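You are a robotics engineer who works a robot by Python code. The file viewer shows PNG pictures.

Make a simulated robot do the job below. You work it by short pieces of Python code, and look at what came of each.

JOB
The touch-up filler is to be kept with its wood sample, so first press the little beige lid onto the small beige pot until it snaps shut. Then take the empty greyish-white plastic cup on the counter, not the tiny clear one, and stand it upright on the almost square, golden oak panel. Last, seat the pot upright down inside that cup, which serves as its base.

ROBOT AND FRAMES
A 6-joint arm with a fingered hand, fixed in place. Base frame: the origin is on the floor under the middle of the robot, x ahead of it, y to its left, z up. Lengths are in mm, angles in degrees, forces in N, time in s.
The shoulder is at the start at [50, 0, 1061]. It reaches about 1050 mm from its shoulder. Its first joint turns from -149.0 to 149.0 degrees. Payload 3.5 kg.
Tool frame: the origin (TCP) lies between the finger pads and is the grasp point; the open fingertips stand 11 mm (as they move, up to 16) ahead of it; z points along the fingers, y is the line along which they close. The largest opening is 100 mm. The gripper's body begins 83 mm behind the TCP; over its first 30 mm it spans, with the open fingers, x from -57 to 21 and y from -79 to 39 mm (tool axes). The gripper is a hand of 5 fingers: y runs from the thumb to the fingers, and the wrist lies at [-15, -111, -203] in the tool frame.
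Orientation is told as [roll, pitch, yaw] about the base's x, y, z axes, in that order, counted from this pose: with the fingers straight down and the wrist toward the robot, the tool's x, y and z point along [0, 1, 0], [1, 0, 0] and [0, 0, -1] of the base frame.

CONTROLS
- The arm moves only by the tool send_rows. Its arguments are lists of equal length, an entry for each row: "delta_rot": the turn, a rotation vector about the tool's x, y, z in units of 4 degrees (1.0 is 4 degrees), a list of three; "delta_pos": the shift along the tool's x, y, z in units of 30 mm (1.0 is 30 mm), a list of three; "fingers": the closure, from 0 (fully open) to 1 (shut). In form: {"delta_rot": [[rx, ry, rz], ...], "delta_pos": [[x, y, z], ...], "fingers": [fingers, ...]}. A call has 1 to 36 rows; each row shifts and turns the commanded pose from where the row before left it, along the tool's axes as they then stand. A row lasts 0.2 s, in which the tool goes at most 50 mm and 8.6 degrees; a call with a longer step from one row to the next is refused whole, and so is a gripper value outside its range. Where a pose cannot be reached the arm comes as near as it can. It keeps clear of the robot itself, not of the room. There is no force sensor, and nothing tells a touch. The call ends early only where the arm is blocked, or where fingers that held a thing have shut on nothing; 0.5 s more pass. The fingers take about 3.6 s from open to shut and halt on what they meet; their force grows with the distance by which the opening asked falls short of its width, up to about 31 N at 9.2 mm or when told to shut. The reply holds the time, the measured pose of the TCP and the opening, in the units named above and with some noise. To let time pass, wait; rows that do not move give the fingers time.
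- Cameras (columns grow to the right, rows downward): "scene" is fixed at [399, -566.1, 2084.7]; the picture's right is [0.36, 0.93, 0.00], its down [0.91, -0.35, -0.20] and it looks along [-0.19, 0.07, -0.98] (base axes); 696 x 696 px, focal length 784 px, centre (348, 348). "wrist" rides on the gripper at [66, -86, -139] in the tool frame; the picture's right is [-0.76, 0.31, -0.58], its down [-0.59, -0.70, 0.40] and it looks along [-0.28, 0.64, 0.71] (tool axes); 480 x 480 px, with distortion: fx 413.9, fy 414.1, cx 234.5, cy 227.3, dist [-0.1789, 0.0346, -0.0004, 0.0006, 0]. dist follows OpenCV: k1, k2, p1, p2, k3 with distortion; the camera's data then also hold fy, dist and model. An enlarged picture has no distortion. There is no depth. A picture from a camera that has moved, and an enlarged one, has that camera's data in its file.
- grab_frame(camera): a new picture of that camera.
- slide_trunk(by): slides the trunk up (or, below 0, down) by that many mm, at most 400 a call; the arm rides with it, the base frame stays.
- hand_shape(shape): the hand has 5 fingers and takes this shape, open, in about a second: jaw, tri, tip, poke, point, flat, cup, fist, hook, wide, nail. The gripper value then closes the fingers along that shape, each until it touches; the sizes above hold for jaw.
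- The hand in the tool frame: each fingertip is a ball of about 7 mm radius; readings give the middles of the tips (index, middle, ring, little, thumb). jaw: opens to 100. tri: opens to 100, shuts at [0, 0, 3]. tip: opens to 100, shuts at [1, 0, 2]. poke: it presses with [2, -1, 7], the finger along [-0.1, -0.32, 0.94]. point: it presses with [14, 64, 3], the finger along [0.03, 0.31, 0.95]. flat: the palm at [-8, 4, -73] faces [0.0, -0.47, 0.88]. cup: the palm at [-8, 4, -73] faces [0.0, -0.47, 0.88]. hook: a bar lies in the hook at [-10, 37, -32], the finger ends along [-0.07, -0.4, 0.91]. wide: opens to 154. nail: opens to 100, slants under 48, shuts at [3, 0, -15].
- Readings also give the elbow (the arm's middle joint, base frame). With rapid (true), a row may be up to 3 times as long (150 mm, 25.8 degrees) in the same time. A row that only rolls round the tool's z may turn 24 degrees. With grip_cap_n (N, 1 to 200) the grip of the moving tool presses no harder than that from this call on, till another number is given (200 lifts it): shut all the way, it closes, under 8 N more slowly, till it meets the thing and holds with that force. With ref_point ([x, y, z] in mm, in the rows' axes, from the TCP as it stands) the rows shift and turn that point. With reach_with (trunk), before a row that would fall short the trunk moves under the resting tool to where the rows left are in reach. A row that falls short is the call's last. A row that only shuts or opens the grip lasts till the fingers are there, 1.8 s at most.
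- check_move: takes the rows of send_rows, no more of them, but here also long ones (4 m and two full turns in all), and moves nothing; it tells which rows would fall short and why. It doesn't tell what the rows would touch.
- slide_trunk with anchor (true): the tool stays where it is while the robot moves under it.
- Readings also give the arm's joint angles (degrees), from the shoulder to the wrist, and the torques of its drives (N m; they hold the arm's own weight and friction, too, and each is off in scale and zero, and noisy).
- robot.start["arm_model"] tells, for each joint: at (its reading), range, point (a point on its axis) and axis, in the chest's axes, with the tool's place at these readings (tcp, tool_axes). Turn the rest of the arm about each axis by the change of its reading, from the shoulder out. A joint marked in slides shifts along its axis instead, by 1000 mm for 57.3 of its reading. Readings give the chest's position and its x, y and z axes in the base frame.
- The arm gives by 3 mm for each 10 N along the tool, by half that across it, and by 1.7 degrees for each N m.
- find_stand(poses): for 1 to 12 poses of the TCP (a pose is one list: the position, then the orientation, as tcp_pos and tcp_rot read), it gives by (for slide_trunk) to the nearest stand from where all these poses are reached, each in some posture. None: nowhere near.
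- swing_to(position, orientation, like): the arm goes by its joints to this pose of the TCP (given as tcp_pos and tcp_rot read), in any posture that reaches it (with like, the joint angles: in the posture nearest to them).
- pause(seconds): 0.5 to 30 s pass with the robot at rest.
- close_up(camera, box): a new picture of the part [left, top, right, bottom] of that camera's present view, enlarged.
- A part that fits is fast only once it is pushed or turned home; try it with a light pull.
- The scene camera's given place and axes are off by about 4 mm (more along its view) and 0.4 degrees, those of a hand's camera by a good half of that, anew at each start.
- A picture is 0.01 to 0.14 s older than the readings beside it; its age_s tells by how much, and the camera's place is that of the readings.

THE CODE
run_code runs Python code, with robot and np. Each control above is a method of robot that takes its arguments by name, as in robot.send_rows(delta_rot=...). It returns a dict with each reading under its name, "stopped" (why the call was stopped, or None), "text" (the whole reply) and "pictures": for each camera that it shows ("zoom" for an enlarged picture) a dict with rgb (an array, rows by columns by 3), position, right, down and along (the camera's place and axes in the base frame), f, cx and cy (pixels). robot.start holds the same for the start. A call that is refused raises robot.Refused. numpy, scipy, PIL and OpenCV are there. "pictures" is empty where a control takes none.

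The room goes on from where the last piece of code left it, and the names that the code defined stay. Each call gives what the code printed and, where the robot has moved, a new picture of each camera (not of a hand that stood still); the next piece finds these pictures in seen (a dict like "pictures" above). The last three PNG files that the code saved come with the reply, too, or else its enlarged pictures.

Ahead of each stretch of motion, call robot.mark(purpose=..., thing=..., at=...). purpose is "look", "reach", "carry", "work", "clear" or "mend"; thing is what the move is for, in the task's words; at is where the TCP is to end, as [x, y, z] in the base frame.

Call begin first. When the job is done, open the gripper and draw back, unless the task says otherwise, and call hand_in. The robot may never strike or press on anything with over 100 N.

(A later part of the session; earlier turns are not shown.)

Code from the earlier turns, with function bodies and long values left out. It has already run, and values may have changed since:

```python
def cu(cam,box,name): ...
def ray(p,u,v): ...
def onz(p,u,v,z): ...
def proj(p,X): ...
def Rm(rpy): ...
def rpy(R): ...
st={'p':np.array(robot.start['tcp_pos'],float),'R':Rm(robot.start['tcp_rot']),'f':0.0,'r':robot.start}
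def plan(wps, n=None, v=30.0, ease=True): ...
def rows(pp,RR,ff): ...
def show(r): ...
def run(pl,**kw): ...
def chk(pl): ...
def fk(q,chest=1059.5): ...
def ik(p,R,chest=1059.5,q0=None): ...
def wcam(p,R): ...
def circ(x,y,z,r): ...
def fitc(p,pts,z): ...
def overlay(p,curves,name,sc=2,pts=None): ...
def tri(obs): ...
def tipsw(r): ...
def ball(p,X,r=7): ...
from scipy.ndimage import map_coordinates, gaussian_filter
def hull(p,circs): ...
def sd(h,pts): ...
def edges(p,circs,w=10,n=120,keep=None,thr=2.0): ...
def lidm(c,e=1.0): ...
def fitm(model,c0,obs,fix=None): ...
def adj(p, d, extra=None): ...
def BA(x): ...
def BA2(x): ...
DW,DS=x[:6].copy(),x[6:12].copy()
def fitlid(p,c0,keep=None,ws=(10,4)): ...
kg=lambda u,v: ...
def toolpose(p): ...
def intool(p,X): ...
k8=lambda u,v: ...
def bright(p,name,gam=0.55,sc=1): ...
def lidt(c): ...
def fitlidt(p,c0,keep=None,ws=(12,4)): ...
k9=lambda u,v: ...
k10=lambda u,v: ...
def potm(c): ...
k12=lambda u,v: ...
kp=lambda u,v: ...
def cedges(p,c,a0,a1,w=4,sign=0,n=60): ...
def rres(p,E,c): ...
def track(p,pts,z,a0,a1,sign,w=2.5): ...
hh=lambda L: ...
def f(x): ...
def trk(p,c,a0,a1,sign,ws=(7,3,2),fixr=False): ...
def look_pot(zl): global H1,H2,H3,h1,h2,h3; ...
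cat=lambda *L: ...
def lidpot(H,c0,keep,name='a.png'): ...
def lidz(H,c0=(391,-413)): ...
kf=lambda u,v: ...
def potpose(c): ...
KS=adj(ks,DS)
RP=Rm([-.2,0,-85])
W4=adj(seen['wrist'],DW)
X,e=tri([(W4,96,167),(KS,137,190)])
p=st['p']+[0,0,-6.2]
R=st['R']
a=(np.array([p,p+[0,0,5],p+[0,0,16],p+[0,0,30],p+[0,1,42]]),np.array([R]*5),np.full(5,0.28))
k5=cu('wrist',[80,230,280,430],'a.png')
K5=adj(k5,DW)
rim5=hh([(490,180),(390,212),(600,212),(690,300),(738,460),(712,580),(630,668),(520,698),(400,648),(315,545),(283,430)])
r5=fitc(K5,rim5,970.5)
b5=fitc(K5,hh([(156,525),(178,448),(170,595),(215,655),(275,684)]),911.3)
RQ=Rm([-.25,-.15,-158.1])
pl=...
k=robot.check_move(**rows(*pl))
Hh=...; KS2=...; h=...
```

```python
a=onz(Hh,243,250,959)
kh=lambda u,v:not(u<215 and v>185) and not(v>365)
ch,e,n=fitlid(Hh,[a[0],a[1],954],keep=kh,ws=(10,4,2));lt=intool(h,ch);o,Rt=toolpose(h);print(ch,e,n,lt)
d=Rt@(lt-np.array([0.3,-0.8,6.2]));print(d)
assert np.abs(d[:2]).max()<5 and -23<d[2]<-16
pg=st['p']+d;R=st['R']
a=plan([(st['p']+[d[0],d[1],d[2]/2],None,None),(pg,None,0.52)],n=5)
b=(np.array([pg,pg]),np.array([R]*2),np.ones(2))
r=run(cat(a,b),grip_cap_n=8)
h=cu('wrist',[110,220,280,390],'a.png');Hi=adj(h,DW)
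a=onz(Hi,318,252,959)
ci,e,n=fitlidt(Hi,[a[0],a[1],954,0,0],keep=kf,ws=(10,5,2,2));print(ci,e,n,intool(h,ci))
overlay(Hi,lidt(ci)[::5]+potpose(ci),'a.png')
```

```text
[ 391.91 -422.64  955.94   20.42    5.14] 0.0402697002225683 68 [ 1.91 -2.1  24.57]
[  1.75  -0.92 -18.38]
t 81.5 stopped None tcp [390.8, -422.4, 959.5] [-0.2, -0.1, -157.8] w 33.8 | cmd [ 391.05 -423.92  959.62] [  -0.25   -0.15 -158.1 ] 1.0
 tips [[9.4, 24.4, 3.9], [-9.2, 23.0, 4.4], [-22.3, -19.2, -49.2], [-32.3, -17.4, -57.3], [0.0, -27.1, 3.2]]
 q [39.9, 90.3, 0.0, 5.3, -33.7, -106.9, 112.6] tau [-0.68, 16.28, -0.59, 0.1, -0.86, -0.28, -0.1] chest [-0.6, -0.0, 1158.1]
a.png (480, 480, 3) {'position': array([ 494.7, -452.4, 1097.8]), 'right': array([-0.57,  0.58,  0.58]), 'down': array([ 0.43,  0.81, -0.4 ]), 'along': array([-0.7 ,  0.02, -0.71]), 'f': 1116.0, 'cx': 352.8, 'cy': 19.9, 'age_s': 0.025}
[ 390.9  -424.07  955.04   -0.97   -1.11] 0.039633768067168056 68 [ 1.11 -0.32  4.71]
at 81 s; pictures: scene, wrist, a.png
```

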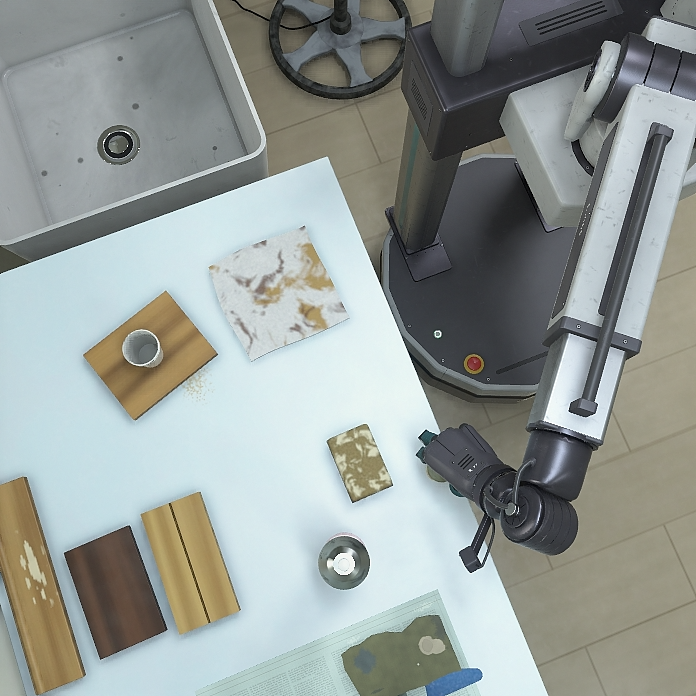

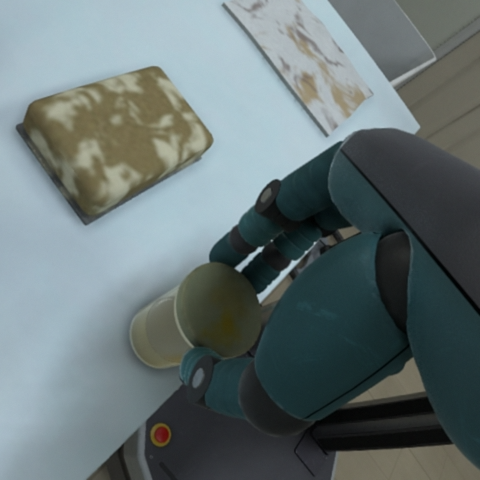

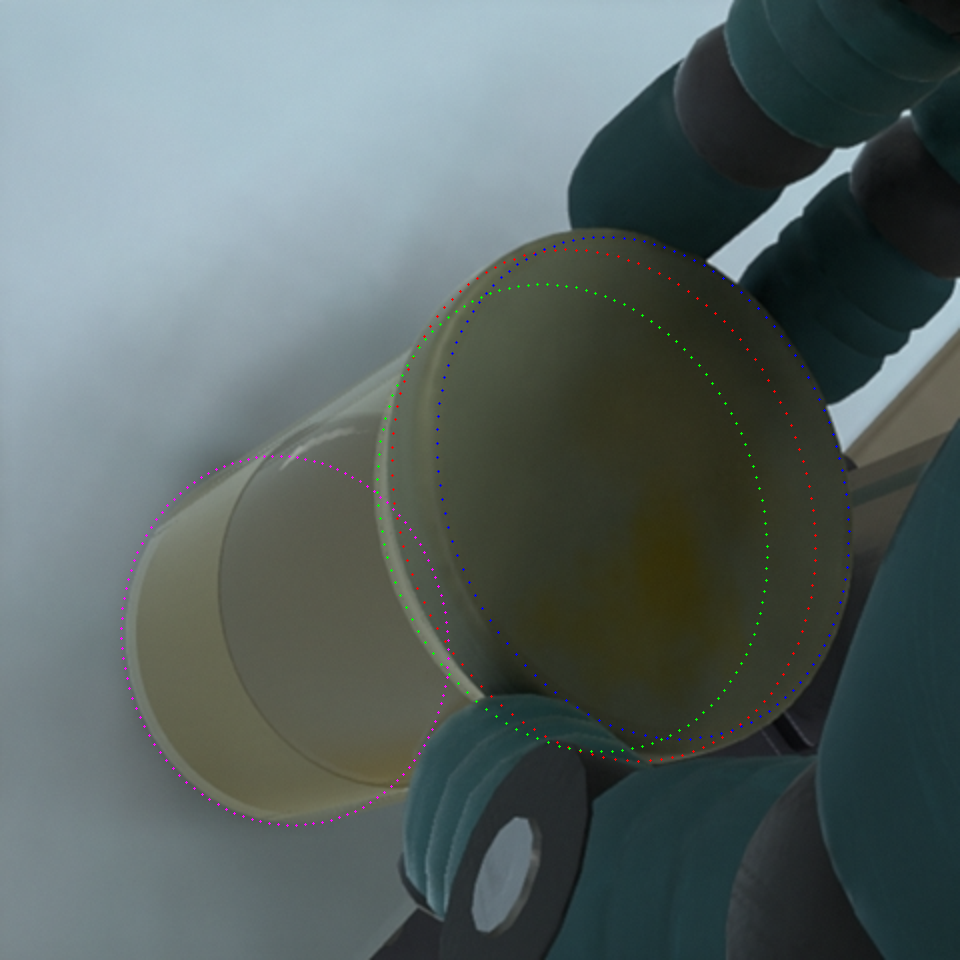

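```python
robot.mark(purpose='carry',thing='small beige pot into the greyish-white cup',at=[72.5,-767,981])
p=st['p'].copy()
pl=plan([(p+[-3,-2,25],None,None),([345,-452,1012],Rm([-.2,0,-151]),None),([293,-490,1025],Rm([-.2,0,-141]),None),([190,-620,1043],Rm([-.2,0,-112]),None),([88,-750,1046],Rm([-.2,0,-87]),None),([72.5,-768,1037],RP,None)],v=26)
print(len(pl[0]),pl[0][:6],pl[0][-5:]);k=robot.check_move(**rows(*pl));print(k['text'])
if 'fall short:' not in k['text']:
    r=run(pl)
    h=cu('wrist',[60,230,280,450],'a.png');Hj=adj(h,DW);bright(h,'a.png',sc=2,gam=.8)
    ks=cu('scene',[93,302,183,392],'c.png');KS3=adj(ks,DS)
```

```text
25 [[ 390.61 -424.22  969.34]
 [ 388.98 -425.31  980.7 ]
 [ 384.89 -427.85  990.44]
 [ 373.34 -434.65  999.64]
 [ 356.17 -444.94 1007.77]
 [ 339.01 -455.94 1014.06]] [[ 103.64 -730.87 1045.91]
 [  93.46 -743.39 1045.99]
 [  84.78 -753.83 1045.35]
 [  77.75 -761.99 1040.92]
 [  72.5  -768.   1037.  ]]
every row is in reach
fingertips at the last pose, as now bent (base frame): [[83.0, -791.0, 1034.0], [65.0, -792.0, 1034.0], [47.0, -751.0, 1086.0], [39.0, -754.0, 1095.0], [70.0, -741.0, 1034.0]]
t 87.7 stopped None tcp [72.0, -769.1, 1037.8] [-0.2, -0.2, -84.9] w 33.8 | cmd [  72.5 -768.  1037. ] [ -0.2   0.  -85. ] 1.0
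 tips [[9.3, 23.5, 4.1], [-8.0, 22.2, 4.0], [-22.9, -18.6, -54.7], [-31.8, -17.7, -63.4], [0.0, -27.1, 3.2]]
 q [90.0, 97.1, 0.0, 10.4, 3.2, -60.1, -5.9] tau [-1.15, 19.93, -0.61, 3.53, -0.08, 0.78, 0.04] chest [-2.3, -0.9, 1159.5]
a.png (480, 480, 3) {'position': array([ 130.8, -675.3, 1177.4]), 'right': array([-0.72, -0.37,  0.58]), 'down': array([-0.65,  0.65, -0.4 ]), 'along': array([-0.23, -0.67, -0.71]), 'f': 819.6, 'cx': 382.5, 'cy': -5.4, 'age_s': 0.039}
c.png (696, 696, 3) {'position': array([ 399. , -566.1, 2084.7]), 'right': array([0.36, 0.93, 0.  ]), 'down': array([ 0.91, -0.35, -0.2 ]), 'along': array([-0.19,  0.07, -0.98]), 'f': 6062.8, 'cx': 1972.0, 'cy': 355.7, 'age_s': 0.027}
at 88 s; pictures: scene, wrist, a.png, c.png
```

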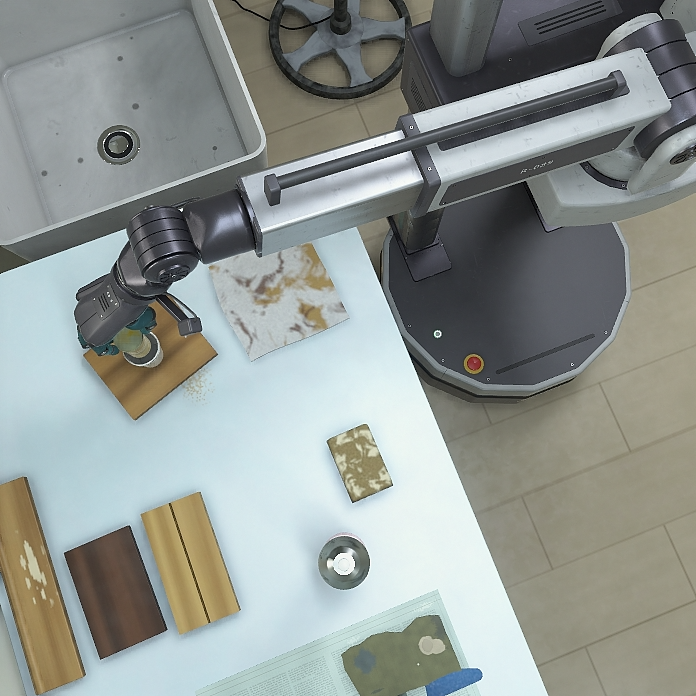

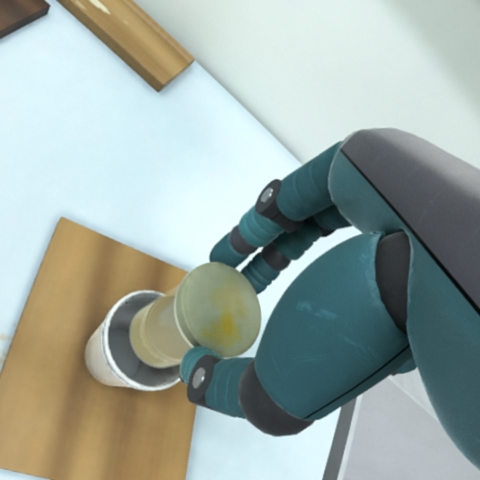

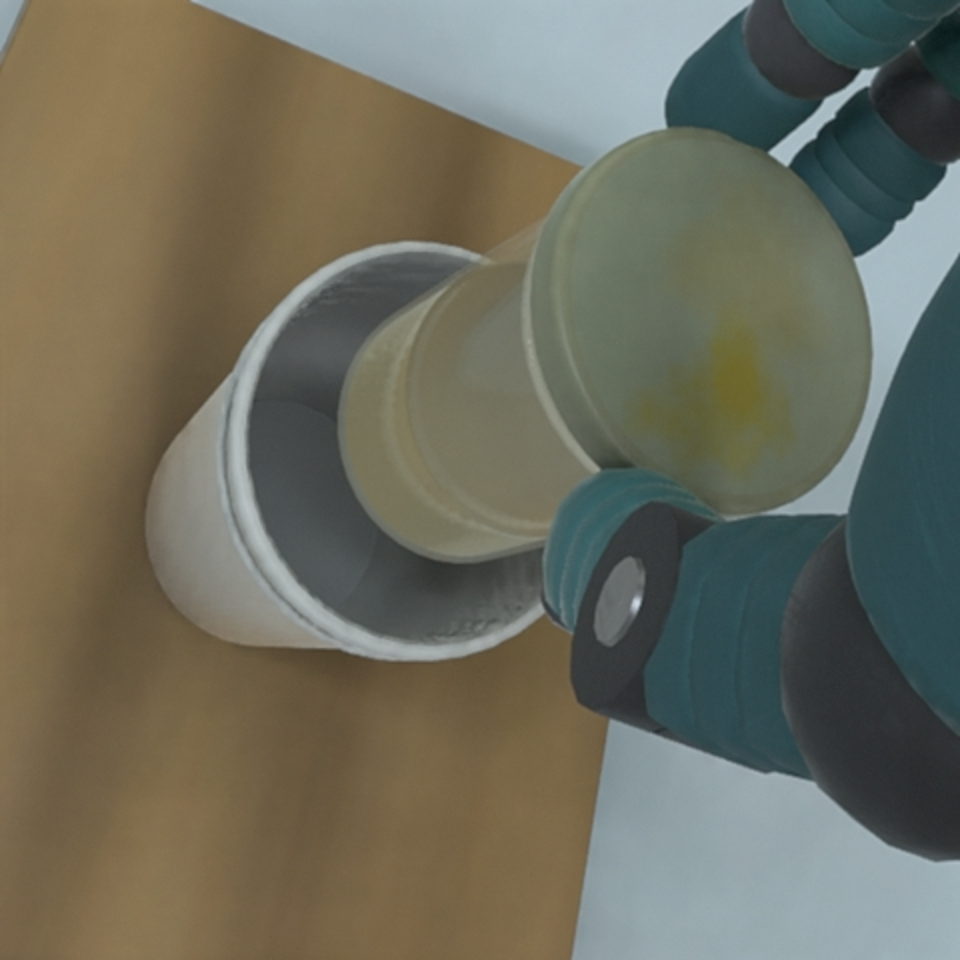

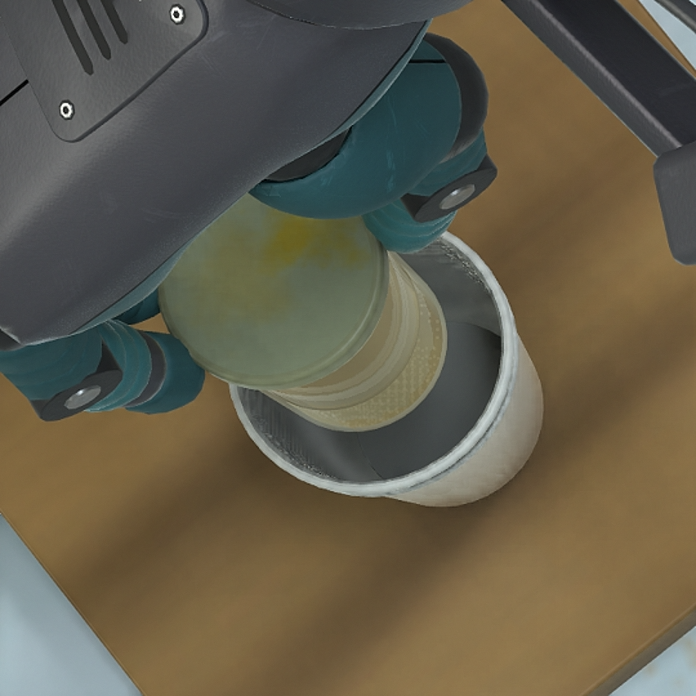

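```python
o,Rt=toolpose(h);print('tool',o)
zb=o[2]-4.7-54.2;zl=o[2]-4.7+4.5
print('W cup',fitc(Hj,hh([(410,240),(320,268),(255,335),(227,440),(252,545),(320,628),(420,661),(510,636)]),970.5),fitc(Hj,hh([(146,525),(163,455),(160,580),(195,625),(245,646)]),911.3))
print('W pot bottom',fitc(Hj,hh([(338,425),(355,355),(352,490),(395,541),(460,563)]),zb),'lid',fitc(Hj,hh([(690,127),(790,168),(850,250),(872,350),(845,450),(770,510),(610,152)]),zl))
print('S cup',fitc(KS3,[(230,385),(275,464),(365,497),(460,457),(515,340),(490,268),(448,233)],970.5))
print('S pot bottom',fitc(KS3,[(447,340),(432,385),(400,418),(355,432),(305,419)],zb),'lid',fitc(KS3,[(158,295),(175,342),(215,378),(185,245)],zl),fitc(KS3,[(390,268),(375,325),(330,371),(265,390)],zl-4.3))
```

```text
tool [  72.65 -766.8  1039.28]
W cup [  74.6  -766.56   27.54    0.15] [  73.98 -767.37   20.18    0.1 ]
W pot bottom [  74.73 -766.11   16.94    0.1 ] lid [  74.08 -766.31   20.33    0.19]
S cup [  75.53 -767.6    27.02    0.45]
S pot bottom [  75.19 -767.88   17.03    0.17] lid [  77.78 -772.9    15.04    0.55] [  73.85 -768.19   21.17    0.04]
at 88 s; pictures: none, as the robot has not moved
```

```python
r=run(plan([(st['p']+[0.2,0,-55.3],None,None)],n=9))
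h=cu('wrist',[110,220,290,400],'a.png');Hk=adj(h,DW);bright(h,'a.png',sc=2,gam=.8)
ks=cu('scene',[93,302,183,392],'c.png');KS4=adj(ks,DS);print(toolpose(h)[0],tipsw(r)[[0,1,4]])
```

```text
t 89.7 stopped None tcp [73.4, -767.4, 983.2] [-0.2, -0.2, -84.9] w 33.8 | cmd [  72.7 -768.   981.7] [ -0.2   0.  -85. ] 1.0
 tips [[9.3, 23.5, 4.1], [-8.0, 22.2, 4.0], [-22.9, -18.6, -54.7], [-31.8, -17.7, -63.4], [0.0, -27.1, 3.2]]
 q [89.9, 92.3, 0.0, 10.2, 3.4, -55.2, -6.2] tau [-1.01, 18.32, -0.44, 0.87, -0.1, 0.74, 0.0] chest [-2.3, -0.8, 1159.5]
a.png (480, 480, 3) {'position': array([ 130.5, -674.7, 1122.3]), 'right': array([-0.73, -0.37,  0.58]), 'down': array([-0.65,  0.65, -0.4 ]), 'along': array([-0.23, -0.67, -0.71]), 'f': 1050.2, 'cx': 333.3, 'cy': 18.7, 'age_s': 0.043}
c.png (696, 696, 3) {'position': array([ 399. , -566.1, 2084.7]), 'right': array([0.36, 0.93, 0.  ]), 'down': array([ 0.91, -0.35, -0.2 ]), 'along': array([-0.19,  0.07, -0.98]), 'f': 6062.8, 'cx': 1972.0, 'cy': 355.7, 'age_s': 0.031}
[  72.4  -766.35  984.26] [[  84.74 -790.    979.15]
 [  67.39 -790.24  979.31]
 [  70.98 -740.42  979.91]]
at 90 s; pictures: scene, wrist, a.png, c.png
```

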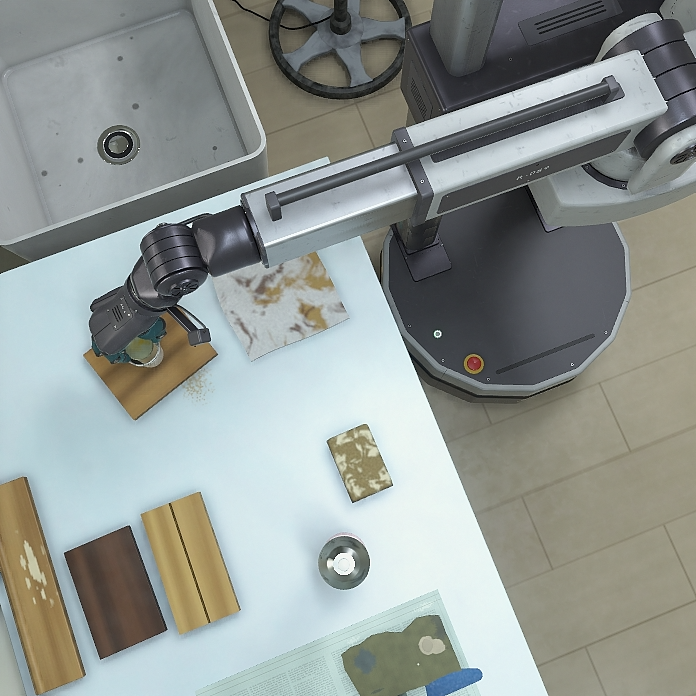

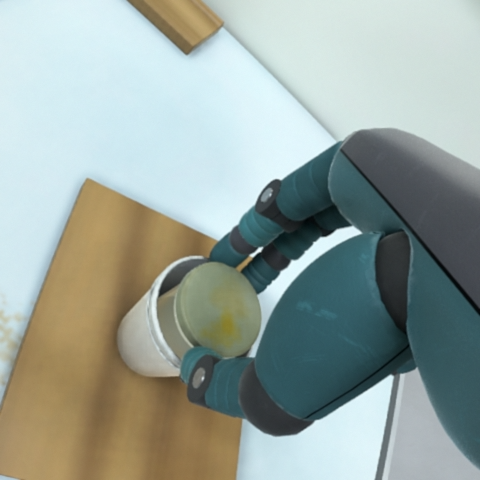

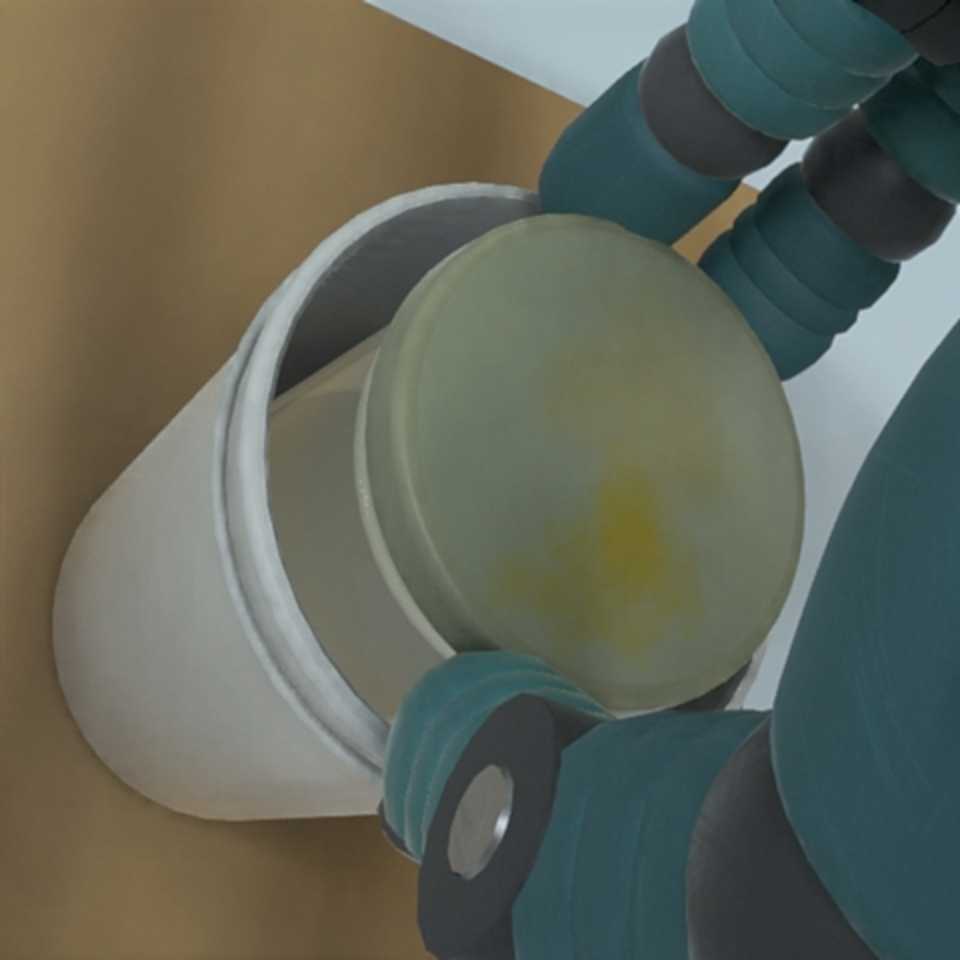

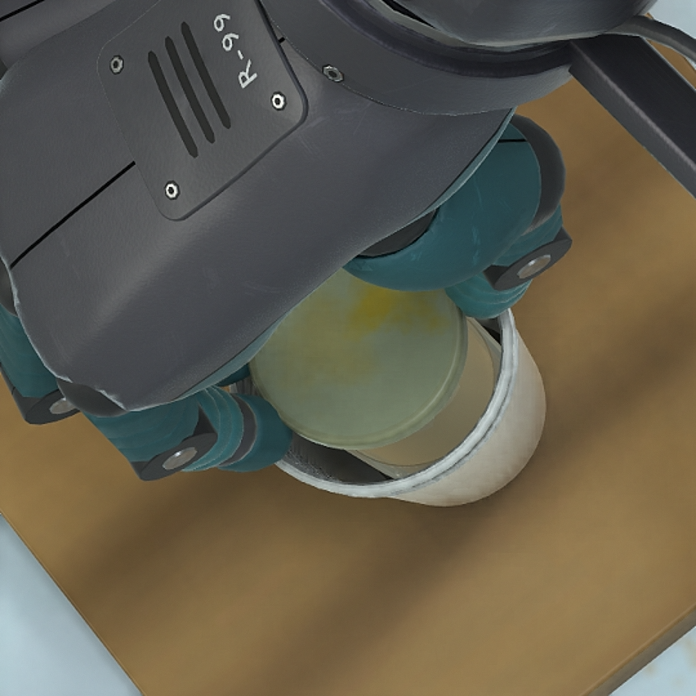

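```python
p=st['p']+[0,-0.2,-1.6];R=st['R']
r=run((np.array([p,p,p]),np.array([R]*3),np.array([1,0.6,0.5])))
robot.mark(purpose='clear',thing='small beige pot',at=[73,-767,1010])
r=run(plan([(p+[0,0,28],None,0.4)],n=4))
h=cu('wrist',[80,240,270,430],'a.png');Hl=adj(h,DW);bright(h,'a.png',sc=2,gam=.8)
ks=cu('scene',[103,312,183,392],'c.png');KS5=adj(ks,DS);print(toolpose(h)[0])
```

```text
t 91.5 stopped None tcp [73.2, -768.2, 980.0] [-0.2, -0.2, -84.9] w 51.3 | cmd [  72.7 -768.2  980.1] [ -0.2   0.  -85. ] 0.5
 tips [[9.2, 31.1, 3.2], [-7.4, 32.5, 3.1], [-23.3, -16.9, -41.7], [-32.2, -16.3, -50.0], [-0.4, -32.8, 2.8]]
 q [89.9, 92.2, 0.0, 10.2, 3.4, -55.1, -6.1] tau [-0.67, 19.49, -0.65, 1.11, -0.01, 0.86, -0.04] chest [-2.3, -0.9, 1159.4]
t 92.8 stopped None tcp [73.7, -768.8, 1009.8] [-0.2, -0.1, -84.9] w 60.0 | cmd [  72.7 -768.2 1008.1] [ -0.2   0.  -85. ] 0.4
 tips [[9.0, 36.6, 4.2], [-8.0, 36.7, 3.7], [-23.5, -16.9, -40.8], [-33.0, -15.6, -48.3], [-0.1, -38.8, 2.9]]
 q [89.9, 94.6, 0.0, 10.3, 3.3, -57.5, -6.0] tau [-0.52, 20.0, -0.55, 2.49, 0.03, 0.87, -0.07] chest [-2.2, -0.9, 1159.4]
a.png (480, 480, 3) {'position': array([ 130.8, -676.7, 1147.2]), 'right': array([-0.72, -0.37,  0.58]), 'down': array([-0.65,  0.65, -0.4 ]), 'along': array([-0.23, -0.67, -0.71]), 'f': 964.6, 'cx': 390.9, 'cy': -29.8, 'age_s': 0.043}
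c.png (696, 696, 3) {'position': array([ 399. , -566.1, 2084.7]), 'right': array([0.36, 0.93, 0.  ]), 'down': array([ 0.91, -0.35, -0.2 ]), 'along': array([-0.19,  0.07, -0.98]), 'f': 6820.6, 'cx': 2131.5, 'cy': 313.2, 'age_s': 0.032}
[  72.74 -768.24 1009.07]
at 93 s; pictures: scene, wrist, a.png, c.png
```

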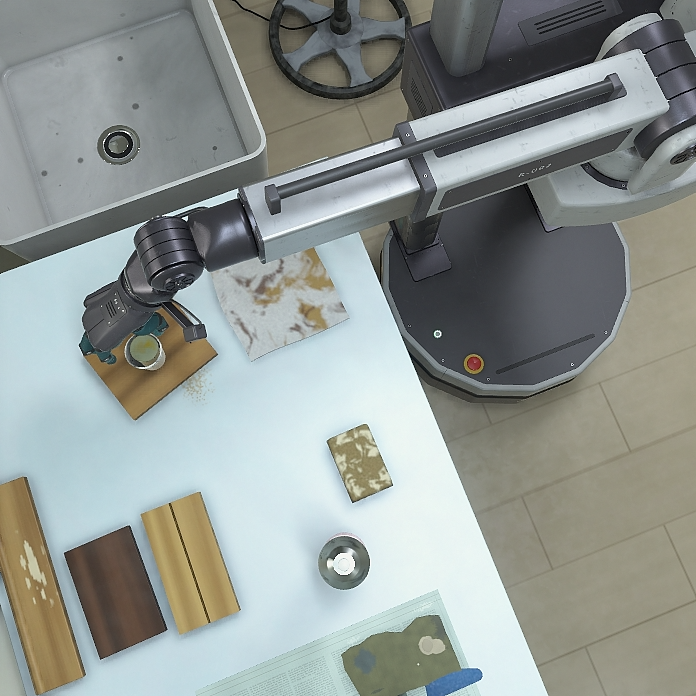

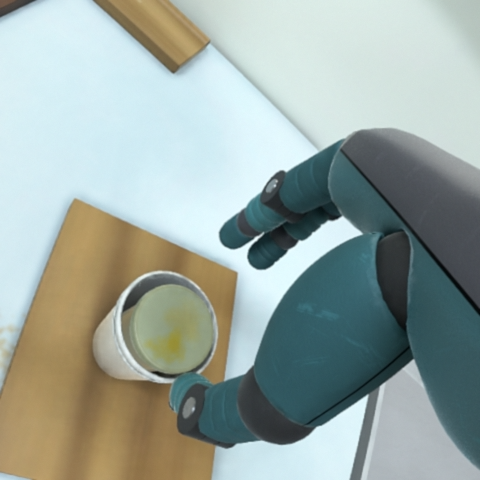

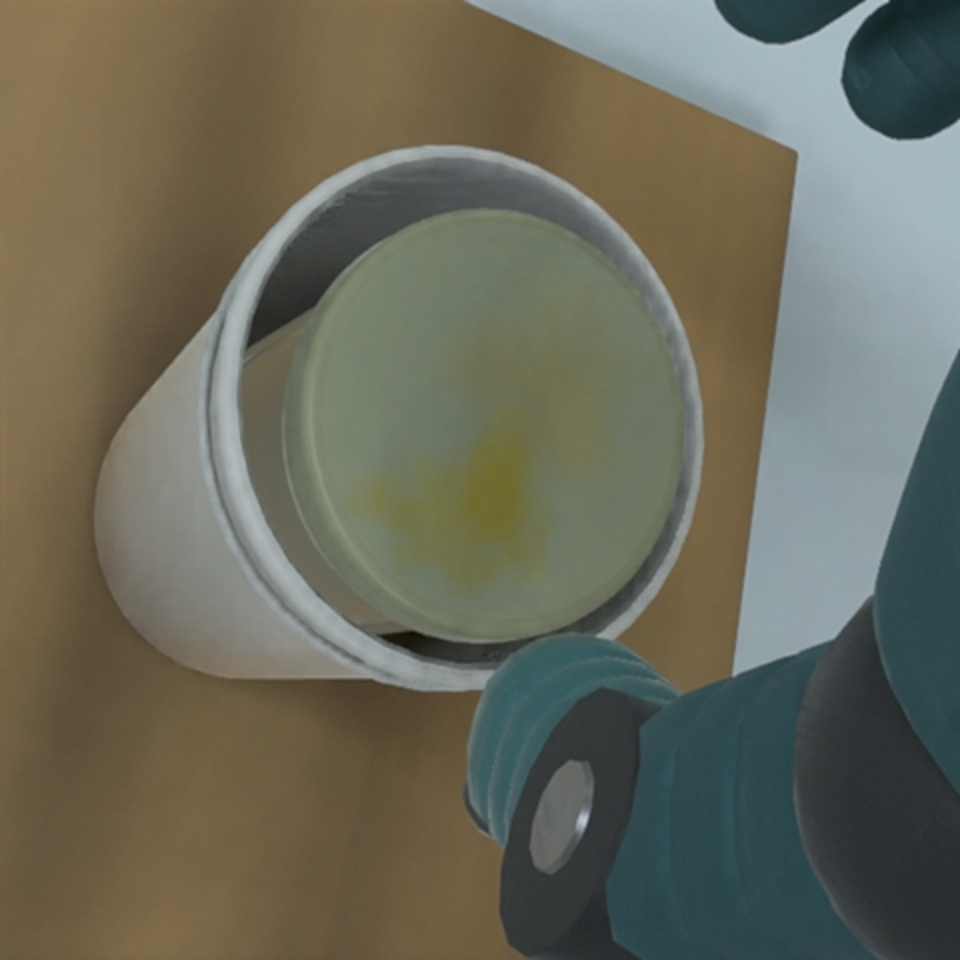

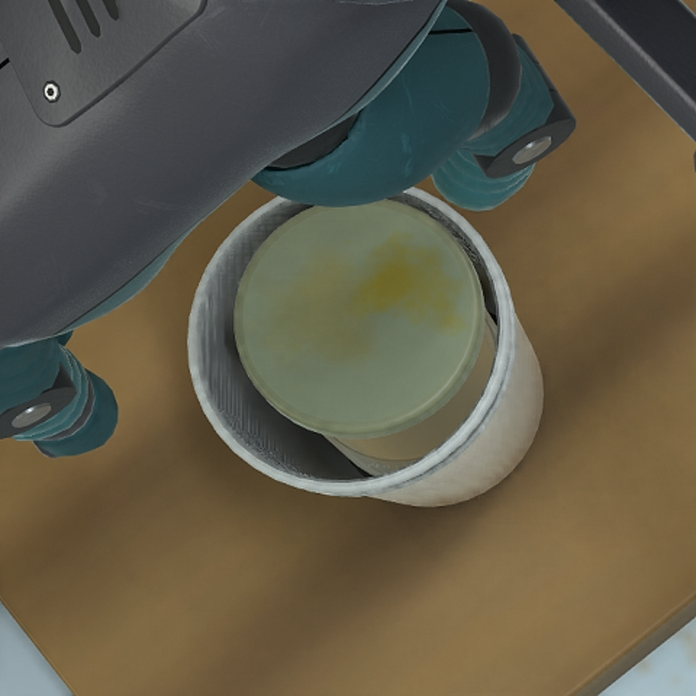

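```python
a=onz(Hl,247,208,972)
cl_,e,n=fitlidt(Hl,[a[0],a[1],967],keep=lambda u,v:not(u<200 and v>190) and not(v>308 and u>260),ws=(6,3,2));print('lid',cl_,e,n)
cr=fitc(Hl,hh([(440,144),(340,173),(560,180),(660,280),(704,440),(670,570),(450,692),(340,636),(255,530),(219,400)]),970.5);print('cup rim',cr,'base',fitc(Hl,hh([(94,515),(115,437),(108,585),(155,648),(215,676)]),911.3))
print('scene cup',fitc(KS5,[(188,340),(235,228),(238,450),(350,497),(465,448),(514,330),(465,218)],970.5))
for z in (970,973,976): print(z,'scene lid',fitc(KS5,[(233,315),(268,234),(262,385),(440,226),(310,208)],z),'wrist lid',fitc(Hl,hh([(490,209),(590,247),(660,330),(683,430),(660,530),(590,612),(400,230)]),z))
overlay(Hl,lidt(cl_)[::5],'a.png')
```

```text
lid [  79.21 -761.4   976.06    0.62   -3.1 ] 0.0752719541670131 110
cup rim [  78.59 -766.24   27.3     0.6 ] base [  78.73 -766.14   19.46    0.04]
scene cup [  80.72 -765.52   27.24    0.72]
970 scene lid [  76.52 -764.02   19.74    0.43] wrist lid [  75.51 -767.55   21.55    0.28]
973 scene lid [  77.39 -763.49   19.69    0.43] wrist lid [  76.47 -766.01   21.19    0.27]
976 scene lid [  78.26 -762.97   19.64    0.43] wrist lid [  77.43 -764.47   20.82    0.27]
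at 93 s; pictures: a.png
```

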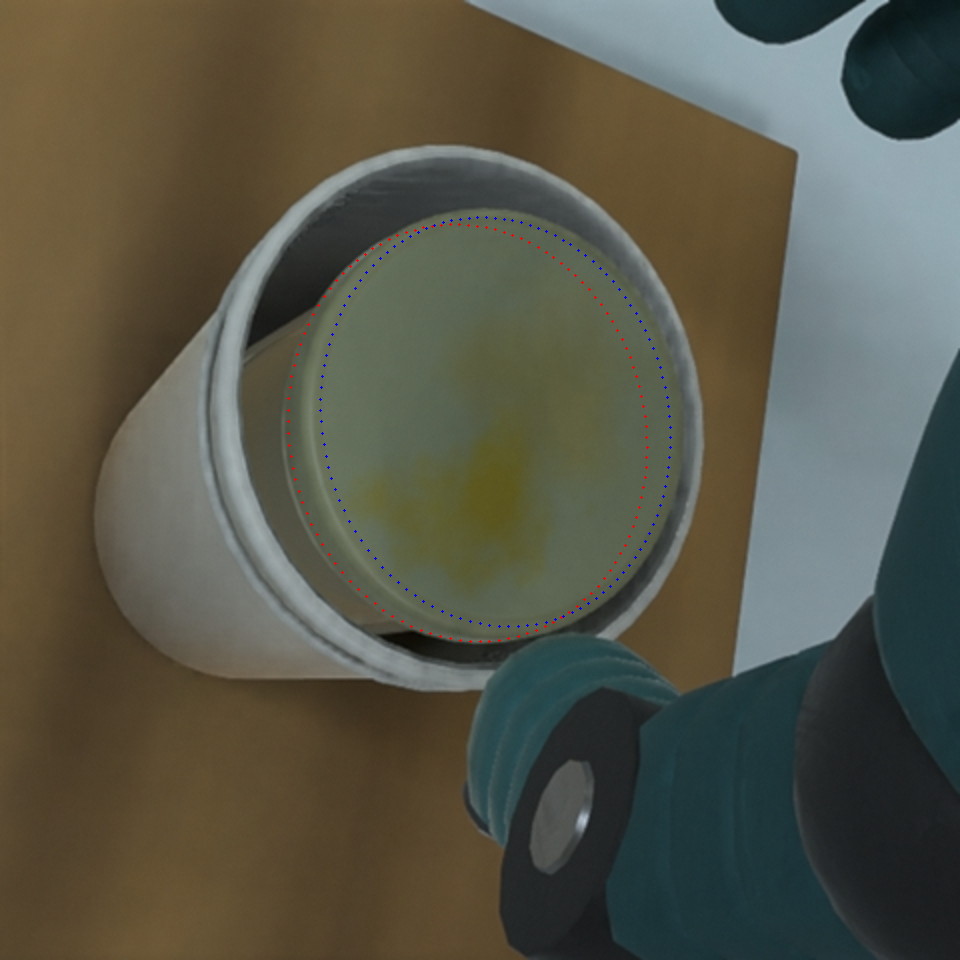

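```python
fl5=hh([(315,389),(360,403),(400,441),(424,485),(431,530),(422,582),(405,614)])
fs=[(313,378),(330,320),(375,285),(420,274),(470,287),(325,428),(342,450)]
rs=fitc(KS2,[(168,312),(335,152),(494,315),(330,472),(215,200),(448,200),(215,425),(445,427)],970.5);print('scene rim',rs,'scene base',fitc(KS2,[(524,370),(510,425),(470,468),(415,483)],911.3))
print('wrist rim',r5,b5)
for z in (912,915,918,921): print(z,'wrist',fitc(K5,fl5,z),'scene',fitc(KS2,fs,z))
k_=robot.close_up(camera='scene',box=[103,312,183,392])['pictures']['zoom']
print('change',np.abs(gaussian_filter(k_['rgb'].astype(float)-ks['rgb'],(2,2,0))).max())
```

```text
scene rim [  75.59 -767.51   27.37    0.75] scene base [  75.54 -767.57   18.57    0.12]
wrist rim [  72.65 -766.88   27.33    0.32] [  72.25 -767.69   19.7     0.07]
912 wrist [  72.49 -767.39   17.87    0.18] scene [  74.71 -767.72   18.07    0.25]
915 wrist [  73.27 -766.18   17.64    0.18] scene [  75.54 -767.21   18.03    0.25]
918 wrist [  74.04 -764.98   17.41    0.17] scene [  76.37 -766.7    17.98    0.25]
921 wrist [  74.81 -763.77   17.17    0.17] scene [  77.2  -766.19   17.94    0.24]
change 1.2813002047377628
at 93 s; pictures: 339_zoom.png
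```

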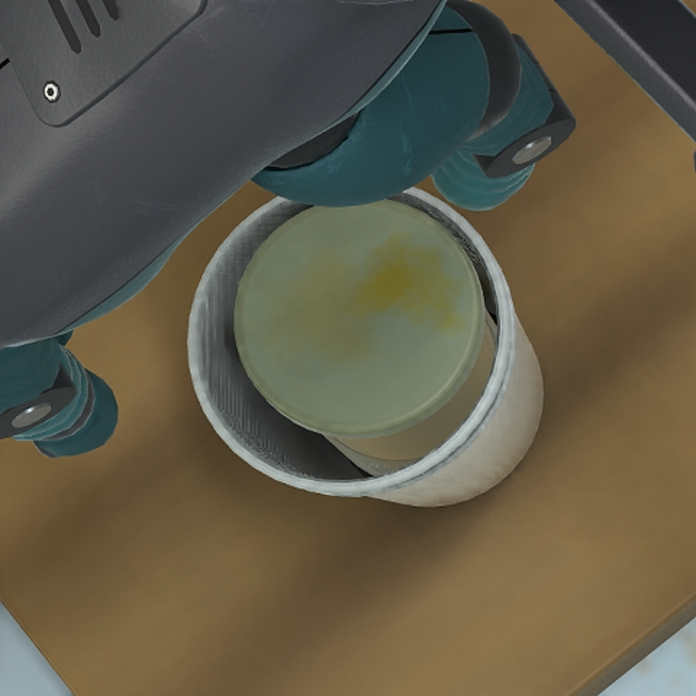

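```python
robot.mark(purpose='clear',thing='small beige pot in its cup',at=[60,-680,1090])
pl=plan([([70,-750,1050],None,0.2),([60,-680,1090],None,0.0)],n=8)
k=robot.check_move(**rows(*pl));print(k['text'])
if 'fall short:' not in k['text']: r=run(pl)
ks6=cu('scene',[103,312,183,392],'c.png')
u,v=proj(adj(robot.grab_frame(camera='wrist')['pictures']['wrist'],DW),[78.6,-766,950])[0];print(u,v)
h=cu('wrist',[int(u-70),int(v-70),int(u+70),int(v+70)],'a.png')
```

```text
every row is in reach
fingertips at the last pose, as now bent (base frame): [[71.0, -716.0, 1086.0], [54.0, -717.0, 1087.0], [34.0, -666.0, 1131.0], [25.0, -667.0, 1139.0], [56.0, -642.0, 1087.0]]
t 94.9 stopped None tcp [60.3, -678.3, 1089.7] [-0.2, -0.2, -84.9] w 99.5 | cmd [  60. -680. 1090.] [ -0.2   0.  -85. ] 0.0
 tips [[8.8, 55.4, -0.3], [-9.3, 56.8, 4.0], [-23.5, -16.9, -40.8], [-33.0, -15.6, -48.3], [-0.4, -57.7, 3.5]]
 q [91.2, 103.2, 0.0, 5.9, 3.9, -66.2, -6.8] tau [-0.51, 17.56, -0.28, 6.55, 0.01, 0.81, -0.03] chest [-2.3, -0.7, 1159.4]
c.png (696, 696, 3) {'position': array([ 399. , -566.1, 2084.7]), 'right': array([0.36, 0.93, 0.  ]), 'down': array([ 0.91, -0.35, -0.2 ]), 'along': array([-0.19,  0.07, -0.98]), 'f': 6820.6, 'cx': 2131.5, 'cy': 313.2, 'age_s': 0.043}
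150.65542817417062 254.40353368590564
a.png (480, 480, 3) {'position': array([ 117.4, -586.4, 1228.1]), 'right': array([-0.73, -0.37,  0.58]), 'down': array([-0.65,  0.65, -0.4 ]), 'along': array([-0.23, -0.67, -0.71]), 'f': 1361.4, 'cx': 527.7, 'cy': 148.1, 'age_s': 0.021}
at 95 s; pictures: scene, wrist, c.png, a.png
```

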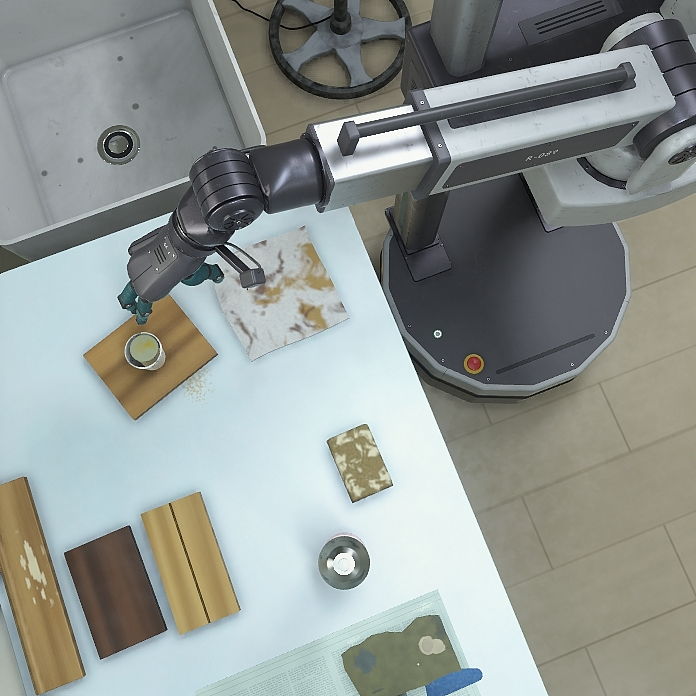

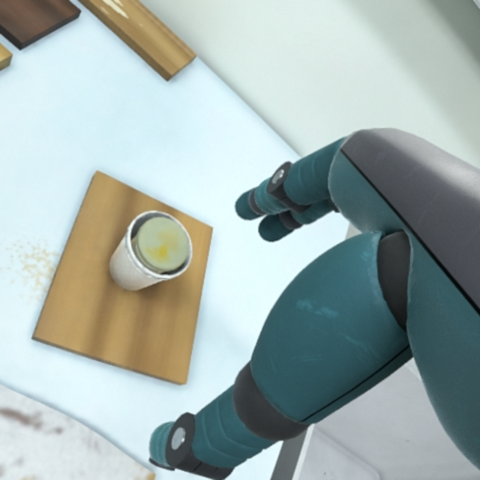

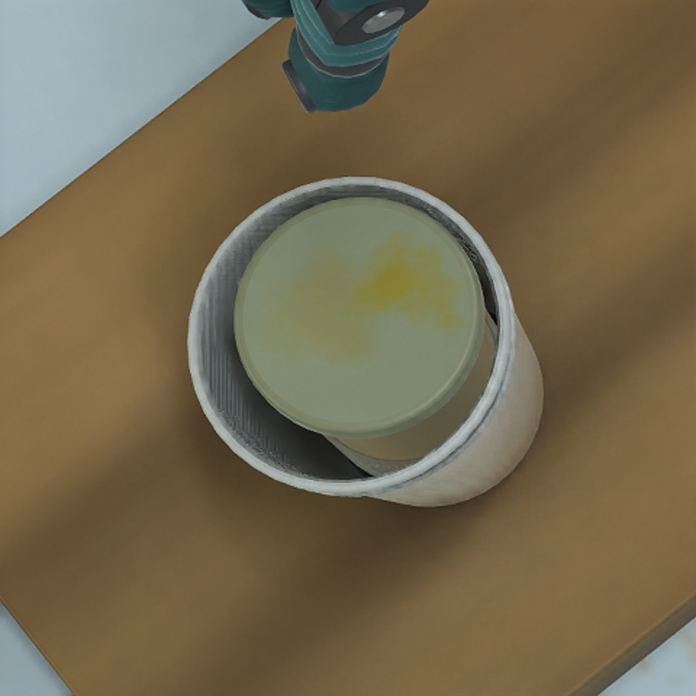

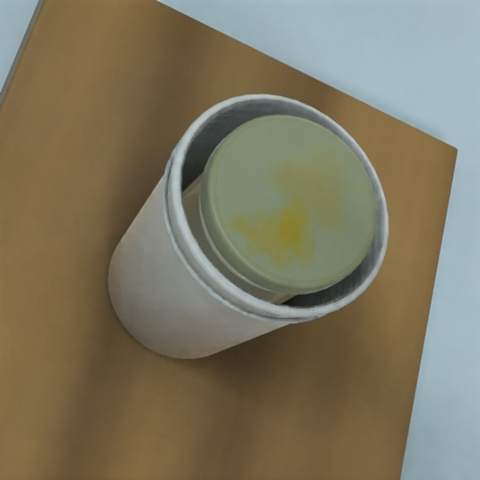

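Request:
hand_in()

```text
Handed in.
```

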